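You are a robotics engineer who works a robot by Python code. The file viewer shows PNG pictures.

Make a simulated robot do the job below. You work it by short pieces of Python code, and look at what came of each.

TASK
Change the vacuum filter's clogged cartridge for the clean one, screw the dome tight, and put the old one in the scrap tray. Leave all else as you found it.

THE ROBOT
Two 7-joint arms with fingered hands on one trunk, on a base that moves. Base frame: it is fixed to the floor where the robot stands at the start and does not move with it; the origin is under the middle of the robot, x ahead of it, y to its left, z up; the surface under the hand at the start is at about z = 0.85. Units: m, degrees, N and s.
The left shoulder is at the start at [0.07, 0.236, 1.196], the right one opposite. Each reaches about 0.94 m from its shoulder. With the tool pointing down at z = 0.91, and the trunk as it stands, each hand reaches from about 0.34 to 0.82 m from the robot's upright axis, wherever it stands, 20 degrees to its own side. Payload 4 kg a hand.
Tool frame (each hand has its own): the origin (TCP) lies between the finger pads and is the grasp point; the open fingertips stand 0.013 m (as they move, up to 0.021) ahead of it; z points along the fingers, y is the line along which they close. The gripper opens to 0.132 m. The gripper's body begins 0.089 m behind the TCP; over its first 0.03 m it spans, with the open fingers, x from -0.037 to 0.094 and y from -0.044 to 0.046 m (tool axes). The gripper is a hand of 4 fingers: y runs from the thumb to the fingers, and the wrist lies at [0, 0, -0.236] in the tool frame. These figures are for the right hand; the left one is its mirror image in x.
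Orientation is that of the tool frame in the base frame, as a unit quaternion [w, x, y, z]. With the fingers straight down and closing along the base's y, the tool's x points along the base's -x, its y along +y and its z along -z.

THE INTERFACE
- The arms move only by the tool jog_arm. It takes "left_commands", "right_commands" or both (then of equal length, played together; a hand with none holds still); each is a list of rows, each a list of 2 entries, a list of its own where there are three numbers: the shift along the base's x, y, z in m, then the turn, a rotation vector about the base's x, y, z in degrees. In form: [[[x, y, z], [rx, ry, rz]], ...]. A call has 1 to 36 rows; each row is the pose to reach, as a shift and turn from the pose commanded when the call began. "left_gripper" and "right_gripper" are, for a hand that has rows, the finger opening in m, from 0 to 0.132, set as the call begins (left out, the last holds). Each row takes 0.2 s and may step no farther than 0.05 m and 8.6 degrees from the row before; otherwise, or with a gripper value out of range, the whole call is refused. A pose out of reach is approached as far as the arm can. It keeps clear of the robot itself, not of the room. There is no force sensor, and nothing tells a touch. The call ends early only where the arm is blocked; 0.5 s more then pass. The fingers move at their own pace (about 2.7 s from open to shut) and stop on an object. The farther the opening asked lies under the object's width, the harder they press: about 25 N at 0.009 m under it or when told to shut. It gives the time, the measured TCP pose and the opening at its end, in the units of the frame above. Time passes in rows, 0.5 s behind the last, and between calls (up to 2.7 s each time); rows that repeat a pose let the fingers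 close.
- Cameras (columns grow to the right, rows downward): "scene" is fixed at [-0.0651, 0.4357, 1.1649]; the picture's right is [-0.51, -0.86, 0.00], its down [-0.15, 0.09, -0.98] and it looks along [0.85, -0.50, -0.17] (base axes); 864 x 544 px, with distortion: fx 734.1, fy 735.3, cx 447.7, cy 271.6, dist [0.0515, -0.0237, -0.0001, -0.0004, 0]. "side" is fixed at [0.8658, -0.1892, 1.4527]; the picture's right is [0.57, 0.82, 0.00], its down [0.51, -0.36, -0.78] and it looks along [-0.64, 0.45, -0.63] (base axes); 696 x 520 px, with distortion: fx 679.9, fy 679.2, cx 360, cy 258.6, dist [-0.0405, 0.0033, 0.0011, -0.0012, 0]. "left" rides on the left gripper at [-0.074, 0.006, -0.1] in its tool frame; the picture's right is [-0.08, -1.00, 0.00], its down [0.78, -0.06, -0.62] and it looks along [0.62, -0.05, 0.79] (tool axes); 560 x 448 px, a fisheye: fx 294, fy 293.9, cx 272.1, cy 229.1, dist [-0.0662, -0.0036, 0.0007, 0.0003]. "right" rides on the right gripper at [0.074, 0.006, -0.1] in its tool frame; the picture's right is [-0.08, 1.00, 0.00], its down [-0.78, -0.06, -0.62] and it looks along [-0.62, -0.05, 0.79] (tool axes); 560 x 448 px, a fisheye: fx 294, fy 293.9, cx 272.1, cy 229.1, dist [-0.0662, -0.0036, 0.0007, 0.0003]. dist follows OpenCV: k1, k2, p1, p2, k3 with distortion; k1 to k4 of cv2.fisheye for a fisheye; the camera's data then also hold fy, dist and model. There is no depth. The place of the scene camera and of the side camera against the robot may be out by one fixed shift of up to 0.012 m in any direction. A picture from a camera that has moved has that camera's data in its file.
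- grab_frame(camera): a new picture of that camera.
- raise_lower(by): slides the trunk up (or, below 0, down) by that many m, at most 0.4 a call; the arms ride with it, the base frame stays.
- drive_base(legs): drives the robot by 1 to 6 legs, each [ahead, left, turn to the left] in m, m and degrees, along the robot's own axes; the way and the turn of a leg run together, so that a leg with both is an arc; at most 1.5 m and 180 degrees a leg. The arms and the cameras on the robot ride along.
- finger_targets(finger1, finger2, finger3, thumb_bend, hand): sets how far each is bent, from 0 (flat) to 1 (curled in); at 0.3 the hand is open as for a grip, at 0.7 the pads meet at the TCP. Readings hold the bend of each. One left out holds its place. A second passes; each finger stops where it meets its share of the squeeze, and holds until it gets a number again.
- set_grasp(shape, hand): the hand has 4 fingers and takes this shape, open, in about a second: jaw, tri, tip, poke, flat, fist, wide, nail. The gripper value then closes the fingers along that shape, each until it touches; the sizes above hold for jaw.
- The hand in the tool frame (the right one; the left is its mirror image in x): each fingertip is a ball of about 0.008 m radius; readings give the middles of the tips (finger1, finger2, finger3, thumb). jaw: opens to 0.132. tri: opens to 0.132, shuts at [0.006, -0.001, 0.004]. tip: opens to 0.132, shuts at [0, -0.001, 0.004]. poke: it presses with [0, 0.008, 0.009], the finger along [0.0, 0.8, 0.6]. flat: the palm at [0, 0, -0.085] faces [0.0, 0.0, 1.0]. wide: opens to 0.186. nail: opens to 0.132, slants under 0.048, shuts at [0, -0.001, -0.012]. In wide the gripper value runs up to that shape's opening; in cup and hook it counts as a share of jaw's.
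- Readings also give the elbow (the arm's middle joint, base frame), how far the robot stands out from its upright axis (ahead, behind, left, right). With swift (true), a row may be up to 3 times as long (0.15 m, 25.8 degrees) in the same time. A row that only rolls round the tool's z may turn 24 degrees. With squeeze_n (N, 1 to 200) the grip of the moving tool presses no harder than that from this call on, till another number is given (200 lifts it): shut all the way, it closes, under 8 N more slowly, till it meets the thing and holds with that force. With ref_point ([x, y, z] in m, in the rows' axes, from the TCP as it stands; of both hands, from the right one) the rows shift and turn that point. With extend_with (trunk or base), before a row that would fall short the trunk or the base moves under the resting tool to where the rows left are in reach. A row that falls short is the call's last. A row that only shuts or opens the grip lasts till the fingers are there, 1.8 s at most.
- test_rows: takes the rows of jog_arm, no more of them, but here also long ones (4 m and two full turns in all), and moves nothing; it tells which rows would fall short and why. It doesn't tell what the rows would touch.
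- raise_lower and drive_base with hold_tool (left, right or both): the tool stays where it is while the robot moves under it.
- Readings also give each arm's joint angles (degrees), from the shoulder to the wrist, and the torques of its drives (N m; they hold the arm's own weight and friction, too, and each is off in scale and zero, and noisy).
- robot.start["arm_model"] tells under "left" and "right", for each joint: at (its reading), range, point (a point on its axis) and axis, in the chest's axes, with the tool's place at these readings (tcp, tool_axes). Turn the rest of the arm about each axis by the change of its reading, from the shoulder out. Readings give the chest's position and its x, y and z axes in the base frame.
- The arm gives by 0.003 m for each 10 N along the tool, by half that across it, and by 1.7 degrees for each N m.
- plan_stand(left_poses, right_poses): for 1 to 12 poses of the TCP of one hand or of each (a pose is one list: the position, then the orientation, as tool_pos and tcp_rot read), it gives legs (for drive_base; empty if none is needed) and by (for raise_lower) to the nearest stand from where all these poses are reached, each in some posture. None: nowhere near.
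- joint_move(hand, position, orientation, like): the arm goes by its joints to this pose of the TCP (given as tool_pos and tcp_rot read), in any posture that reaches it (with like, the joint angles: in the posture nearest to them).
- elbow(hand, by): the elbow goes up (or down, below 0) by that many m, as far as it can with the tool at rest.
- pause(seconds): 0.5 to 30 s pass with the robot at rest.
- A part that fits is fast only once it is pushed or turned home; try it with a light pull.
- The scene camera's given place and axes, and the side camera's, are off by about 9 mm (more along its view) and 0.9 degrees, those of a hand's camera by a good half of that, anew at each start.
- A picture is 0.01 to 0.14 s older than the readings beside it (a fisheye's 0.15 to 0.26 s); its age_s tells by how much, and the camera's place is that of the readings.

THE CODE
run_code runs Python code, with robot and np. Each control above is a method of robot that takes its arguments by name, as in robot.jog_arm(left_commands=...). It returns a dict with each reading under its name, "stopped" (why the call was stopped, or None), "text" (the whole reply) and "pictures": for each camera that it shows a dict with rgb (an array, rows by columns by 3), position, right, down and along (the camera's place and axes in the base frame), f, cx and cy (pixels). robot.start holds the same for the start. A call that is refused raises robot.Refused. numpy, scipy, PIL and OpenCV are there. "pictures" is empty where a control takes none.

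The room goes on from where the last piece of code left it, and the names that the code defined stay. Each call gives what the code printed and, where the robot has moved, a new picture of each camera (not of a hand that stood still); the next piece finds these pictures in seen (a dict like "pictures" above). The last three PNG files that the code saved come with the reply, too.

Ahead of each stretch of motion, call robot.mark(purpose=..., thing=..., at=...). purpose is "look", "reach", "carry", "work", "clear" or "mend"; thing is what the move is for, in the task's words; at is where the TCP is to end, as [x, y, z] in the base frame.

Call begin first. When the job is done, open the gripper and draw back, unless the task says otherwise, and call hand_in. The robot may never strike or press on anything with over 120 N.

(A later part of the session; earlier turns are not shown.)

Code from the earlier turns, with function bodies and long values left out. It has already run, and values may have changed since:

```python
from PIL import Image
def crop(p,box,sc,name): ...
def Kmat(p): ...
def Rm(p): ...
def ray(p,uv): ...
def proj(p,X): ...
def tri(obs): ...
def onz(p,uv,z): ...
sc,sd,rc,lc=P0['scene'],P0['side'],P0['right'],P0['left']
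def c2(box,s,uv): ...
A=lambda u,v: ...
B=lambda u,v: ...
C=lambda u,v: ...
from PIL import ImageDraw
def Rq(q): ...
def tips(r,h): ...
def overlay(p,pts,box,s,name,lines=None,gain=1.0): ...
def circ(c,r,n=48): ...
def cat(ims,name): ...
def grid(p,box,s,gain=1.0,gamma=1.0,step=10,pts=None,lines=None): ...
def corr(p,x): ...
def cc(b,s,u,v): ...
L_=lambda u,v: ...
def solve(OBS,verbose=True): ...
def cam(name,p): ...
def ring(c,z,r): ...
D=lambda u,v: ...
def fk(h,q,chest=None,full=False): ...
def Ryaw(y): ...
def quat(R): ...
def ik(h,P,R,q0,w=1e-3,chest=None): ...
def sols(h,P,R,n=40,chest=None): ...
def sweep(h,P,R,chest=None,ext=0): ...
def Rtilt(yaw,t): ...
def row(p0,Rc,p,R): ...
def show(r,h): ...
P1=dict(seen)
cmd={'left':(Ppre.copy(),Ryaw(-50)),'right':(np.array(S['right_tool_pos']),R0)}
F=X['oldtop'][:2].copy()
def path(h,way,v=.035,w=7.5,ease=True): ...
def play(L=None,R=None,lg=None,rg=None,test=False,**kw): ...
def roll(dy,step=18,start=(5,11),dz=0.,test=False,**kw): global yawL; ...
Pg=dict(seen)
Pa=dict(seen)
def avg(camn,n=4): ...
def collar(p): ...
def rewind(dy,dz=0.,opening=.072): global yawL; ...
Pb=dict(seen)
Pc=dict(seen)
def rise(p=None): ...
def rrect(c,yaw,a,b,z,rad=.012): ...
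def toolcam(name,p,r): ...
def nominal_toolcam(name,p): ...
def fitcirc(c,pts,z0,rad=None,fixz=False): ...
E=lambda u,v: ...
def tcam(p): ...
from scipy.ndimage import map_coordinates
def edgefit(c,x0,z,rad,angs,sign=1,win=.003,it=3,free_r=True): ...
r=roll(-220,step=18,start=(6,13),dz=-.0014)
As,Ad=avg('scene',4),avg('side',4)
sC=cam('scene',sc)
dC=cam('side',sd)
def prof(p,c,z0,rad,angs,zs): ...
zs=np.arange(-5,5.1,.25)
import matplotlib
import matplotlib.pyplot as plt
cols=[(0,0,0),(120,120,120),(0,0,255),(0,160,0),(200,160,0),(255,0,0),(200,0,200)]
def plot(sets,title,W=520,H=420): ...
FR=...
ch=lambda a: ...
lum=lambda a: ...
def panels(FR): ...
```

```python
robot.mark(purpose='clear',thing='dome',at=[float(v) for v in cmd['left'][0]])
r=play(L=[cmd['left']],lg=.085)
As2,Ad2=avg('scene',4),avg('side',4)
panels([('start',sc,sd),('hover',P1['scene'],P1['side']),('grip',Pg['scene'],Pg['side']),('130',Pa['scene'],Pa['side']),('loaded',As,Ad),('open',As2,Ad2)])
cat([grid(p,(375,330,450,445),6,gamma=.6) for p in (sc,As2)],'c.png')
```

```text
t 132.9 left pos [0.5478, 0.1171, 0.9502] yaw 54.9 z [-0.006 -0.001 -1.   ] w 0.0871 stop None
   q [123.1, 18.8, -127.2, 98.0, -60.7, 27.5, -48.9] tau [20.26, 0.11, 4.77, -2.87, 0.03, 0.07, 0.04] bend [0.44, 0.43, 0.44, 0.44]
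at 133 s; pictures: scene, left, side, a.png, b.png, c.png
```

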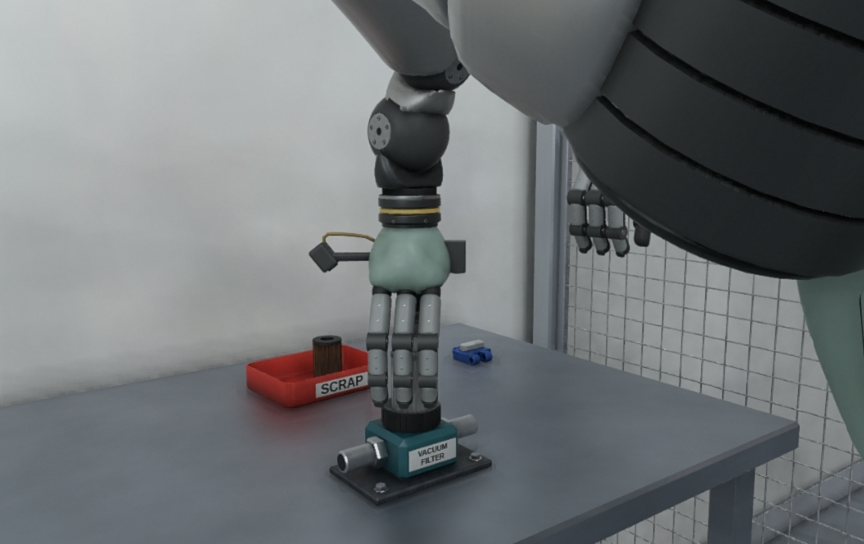

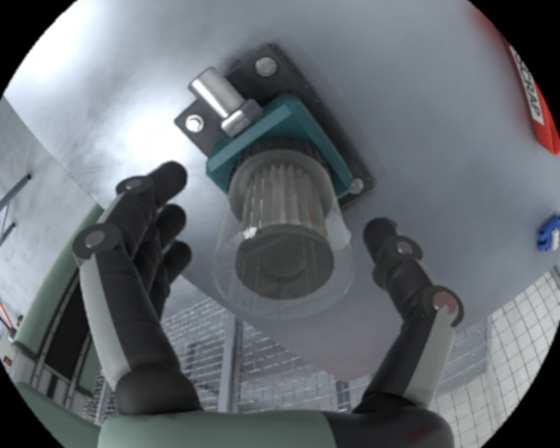

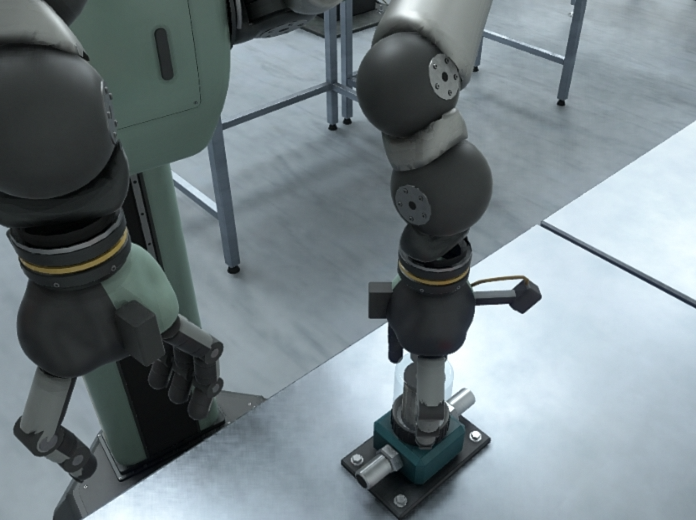

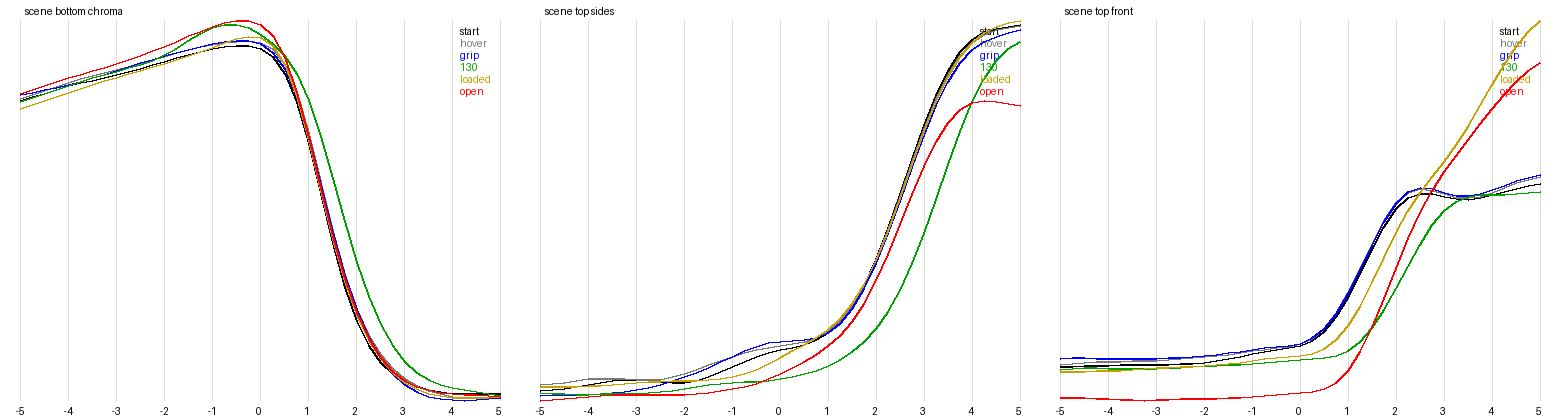

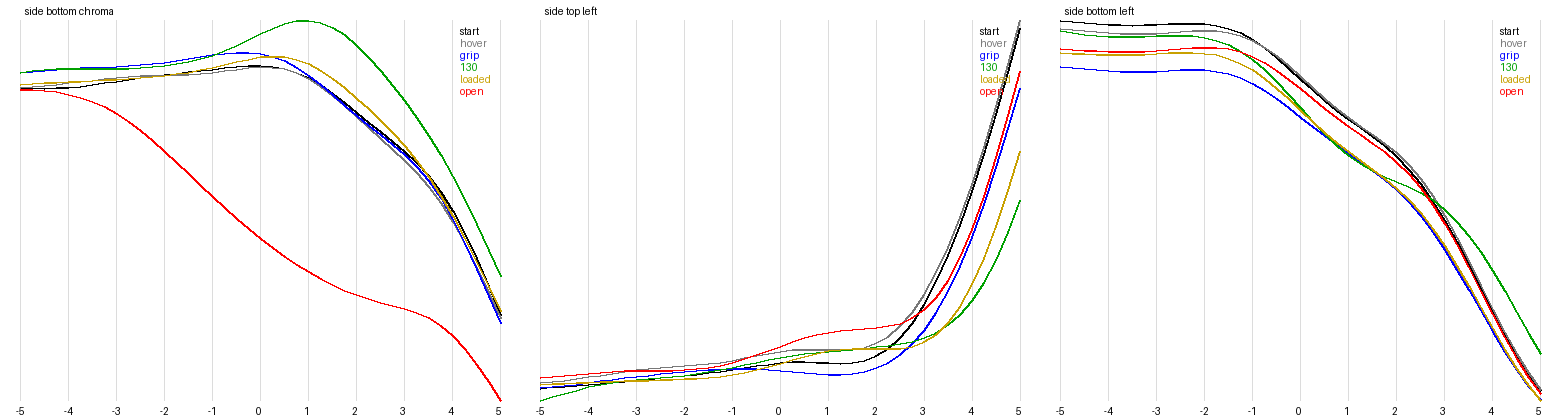

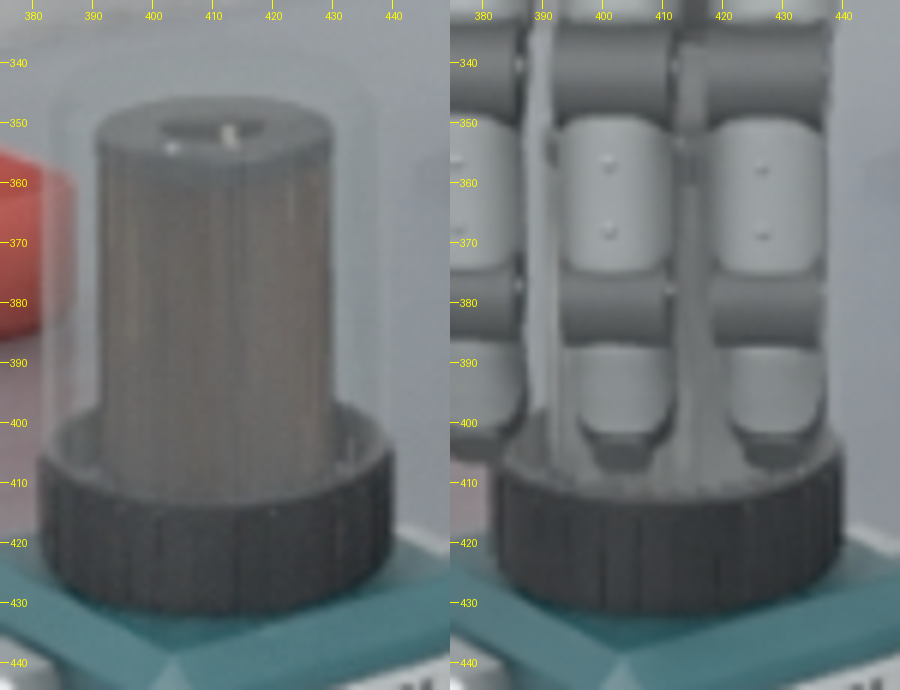

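```python
pl=cmd['left'][0]; End=np.array([.50,.22,1.08])
Lp=path('left',[(pl+[0,0,.075],cmd['left'][1]),(End,cmd['left'][1])],v=.032)
tx=play(L=Lp,test=True); print(tx.split('\n')[0])
if tx.startswith('every'):
    robot.mark(purpose='clear',thing='dome',at=[float(v) for v in End])
    r=play(L=Lp,lg=.12)
As3,Ad3=avg('scene',4),avg('side',4)
panels([('start',sc,sd),('hover',P1['scene'],P1['side']),('grip',Pg['scene'],Pg['side']),('130',Pa['scene'],Pa['side']),('loaded',As,Ad),('clear',As3,Ad3)])
cat([grid(p,(375,330,450,445),6,gamma=.6) for p in (sc,As3)]+[grid(p,(385,342,460,457),6,gamma=.8) for p in (sd,Ad3)],'c.png')
```

```text
every row is in reach
t 135.0 left pos [0.5016, 0.2191, 1.08] yaw 55.2 z [-0.002 -0.001 -1.   ] w 0.1198 stop None
   q [143.0, 33.3, -129.3, 107.0, -72.4, 38.8, -60.4] tau [15.64, -4.63, 4.68, -3.94, 0.03, 0.1, -0.06] bend [0.34, 0.34, 0.33, 0.34]
at 135 s; pictures: scene, left, side, a.png, b.png, c.png
```

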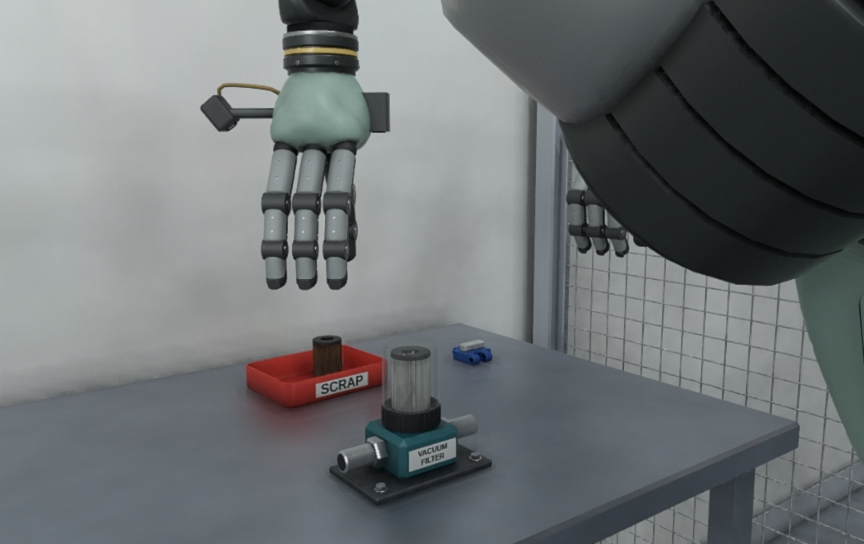

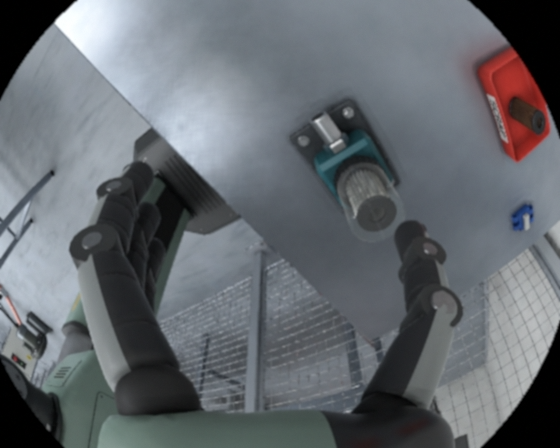

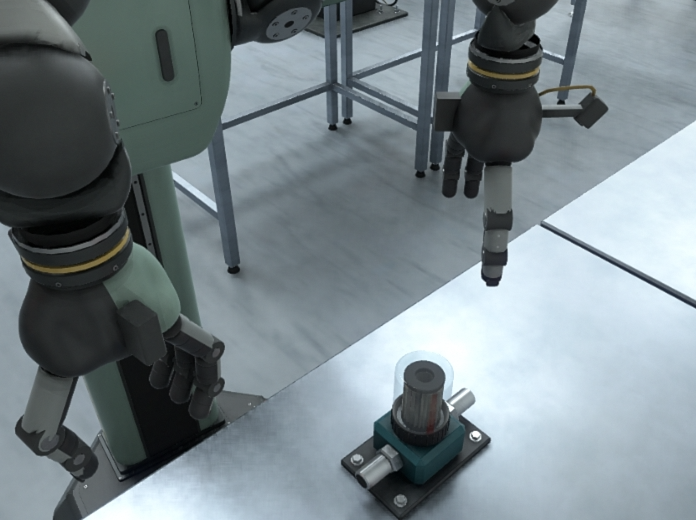

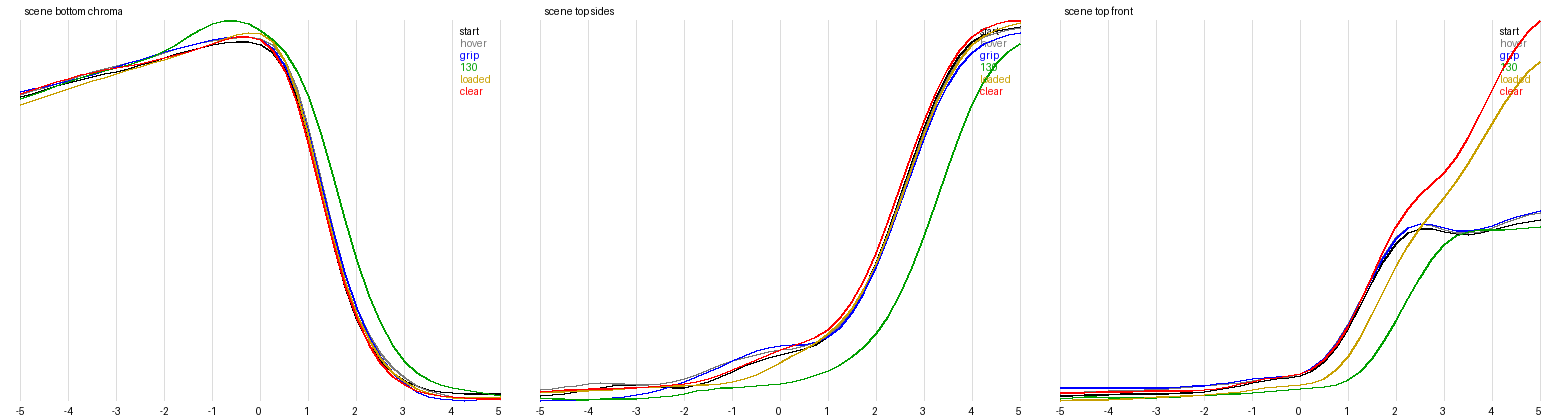

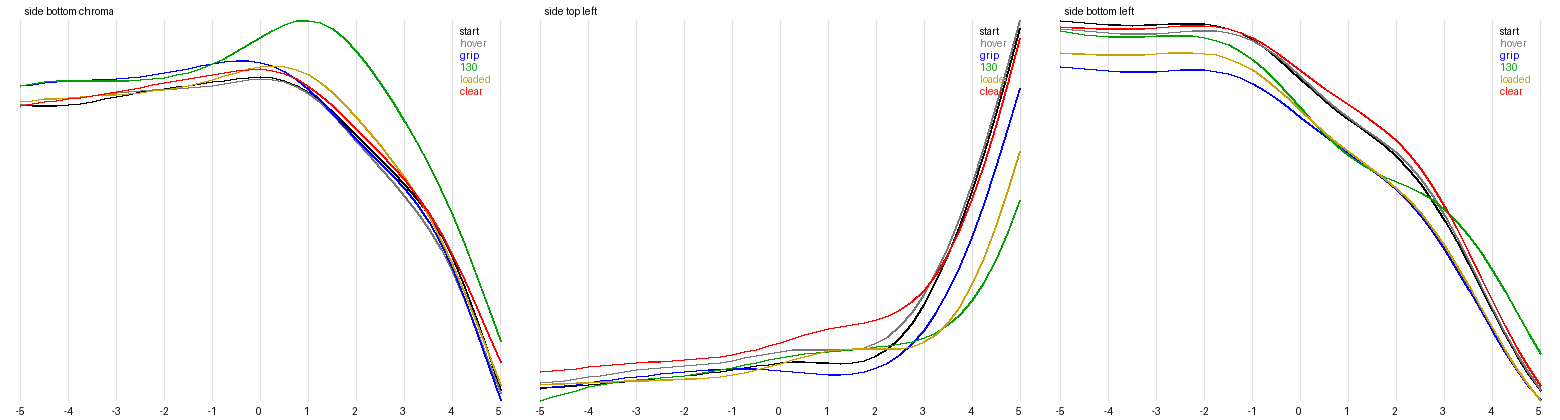

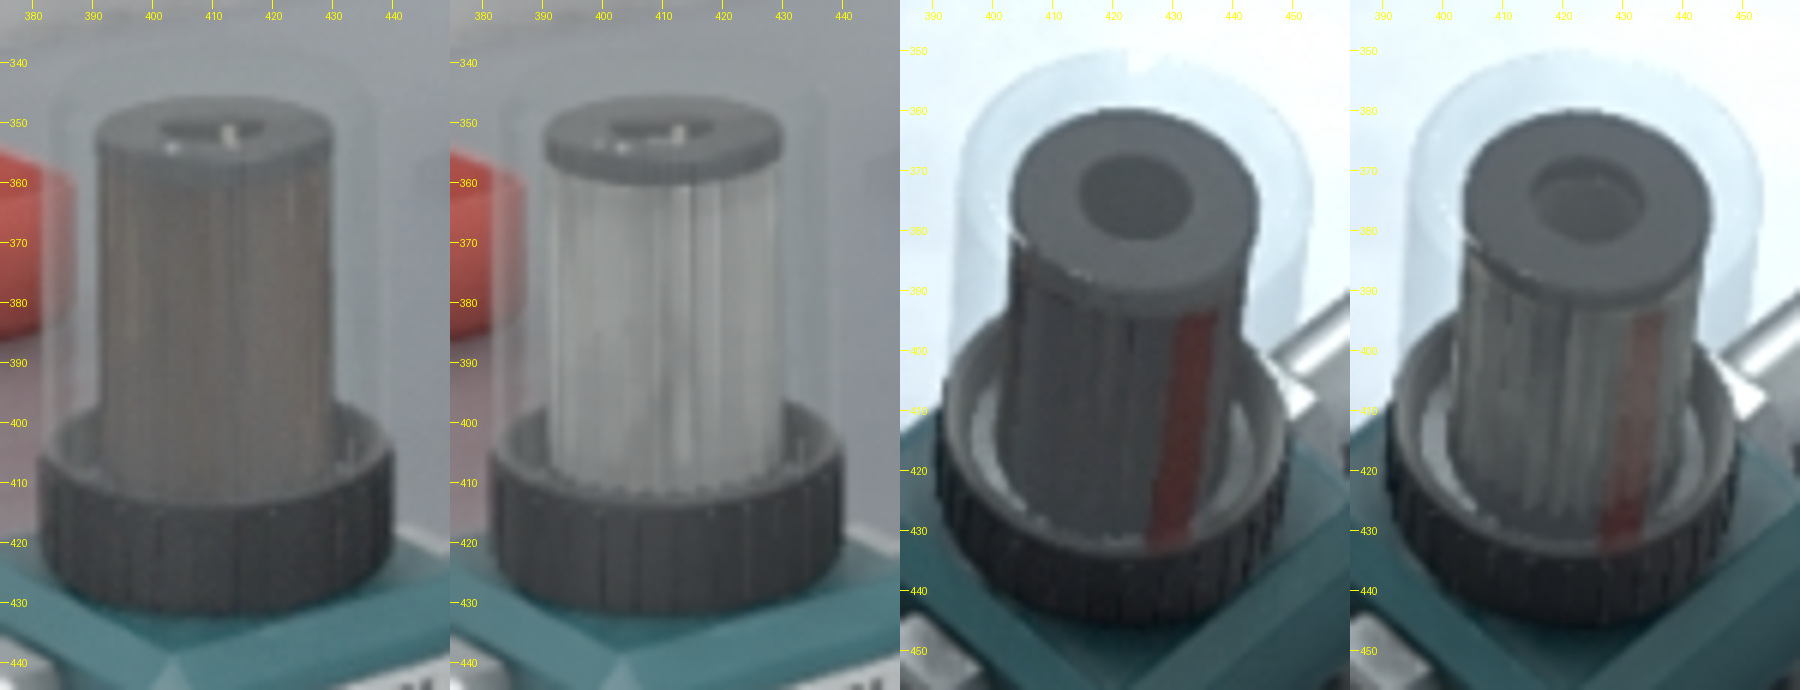

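Request:
hand_in()

```text
Handed in.
```

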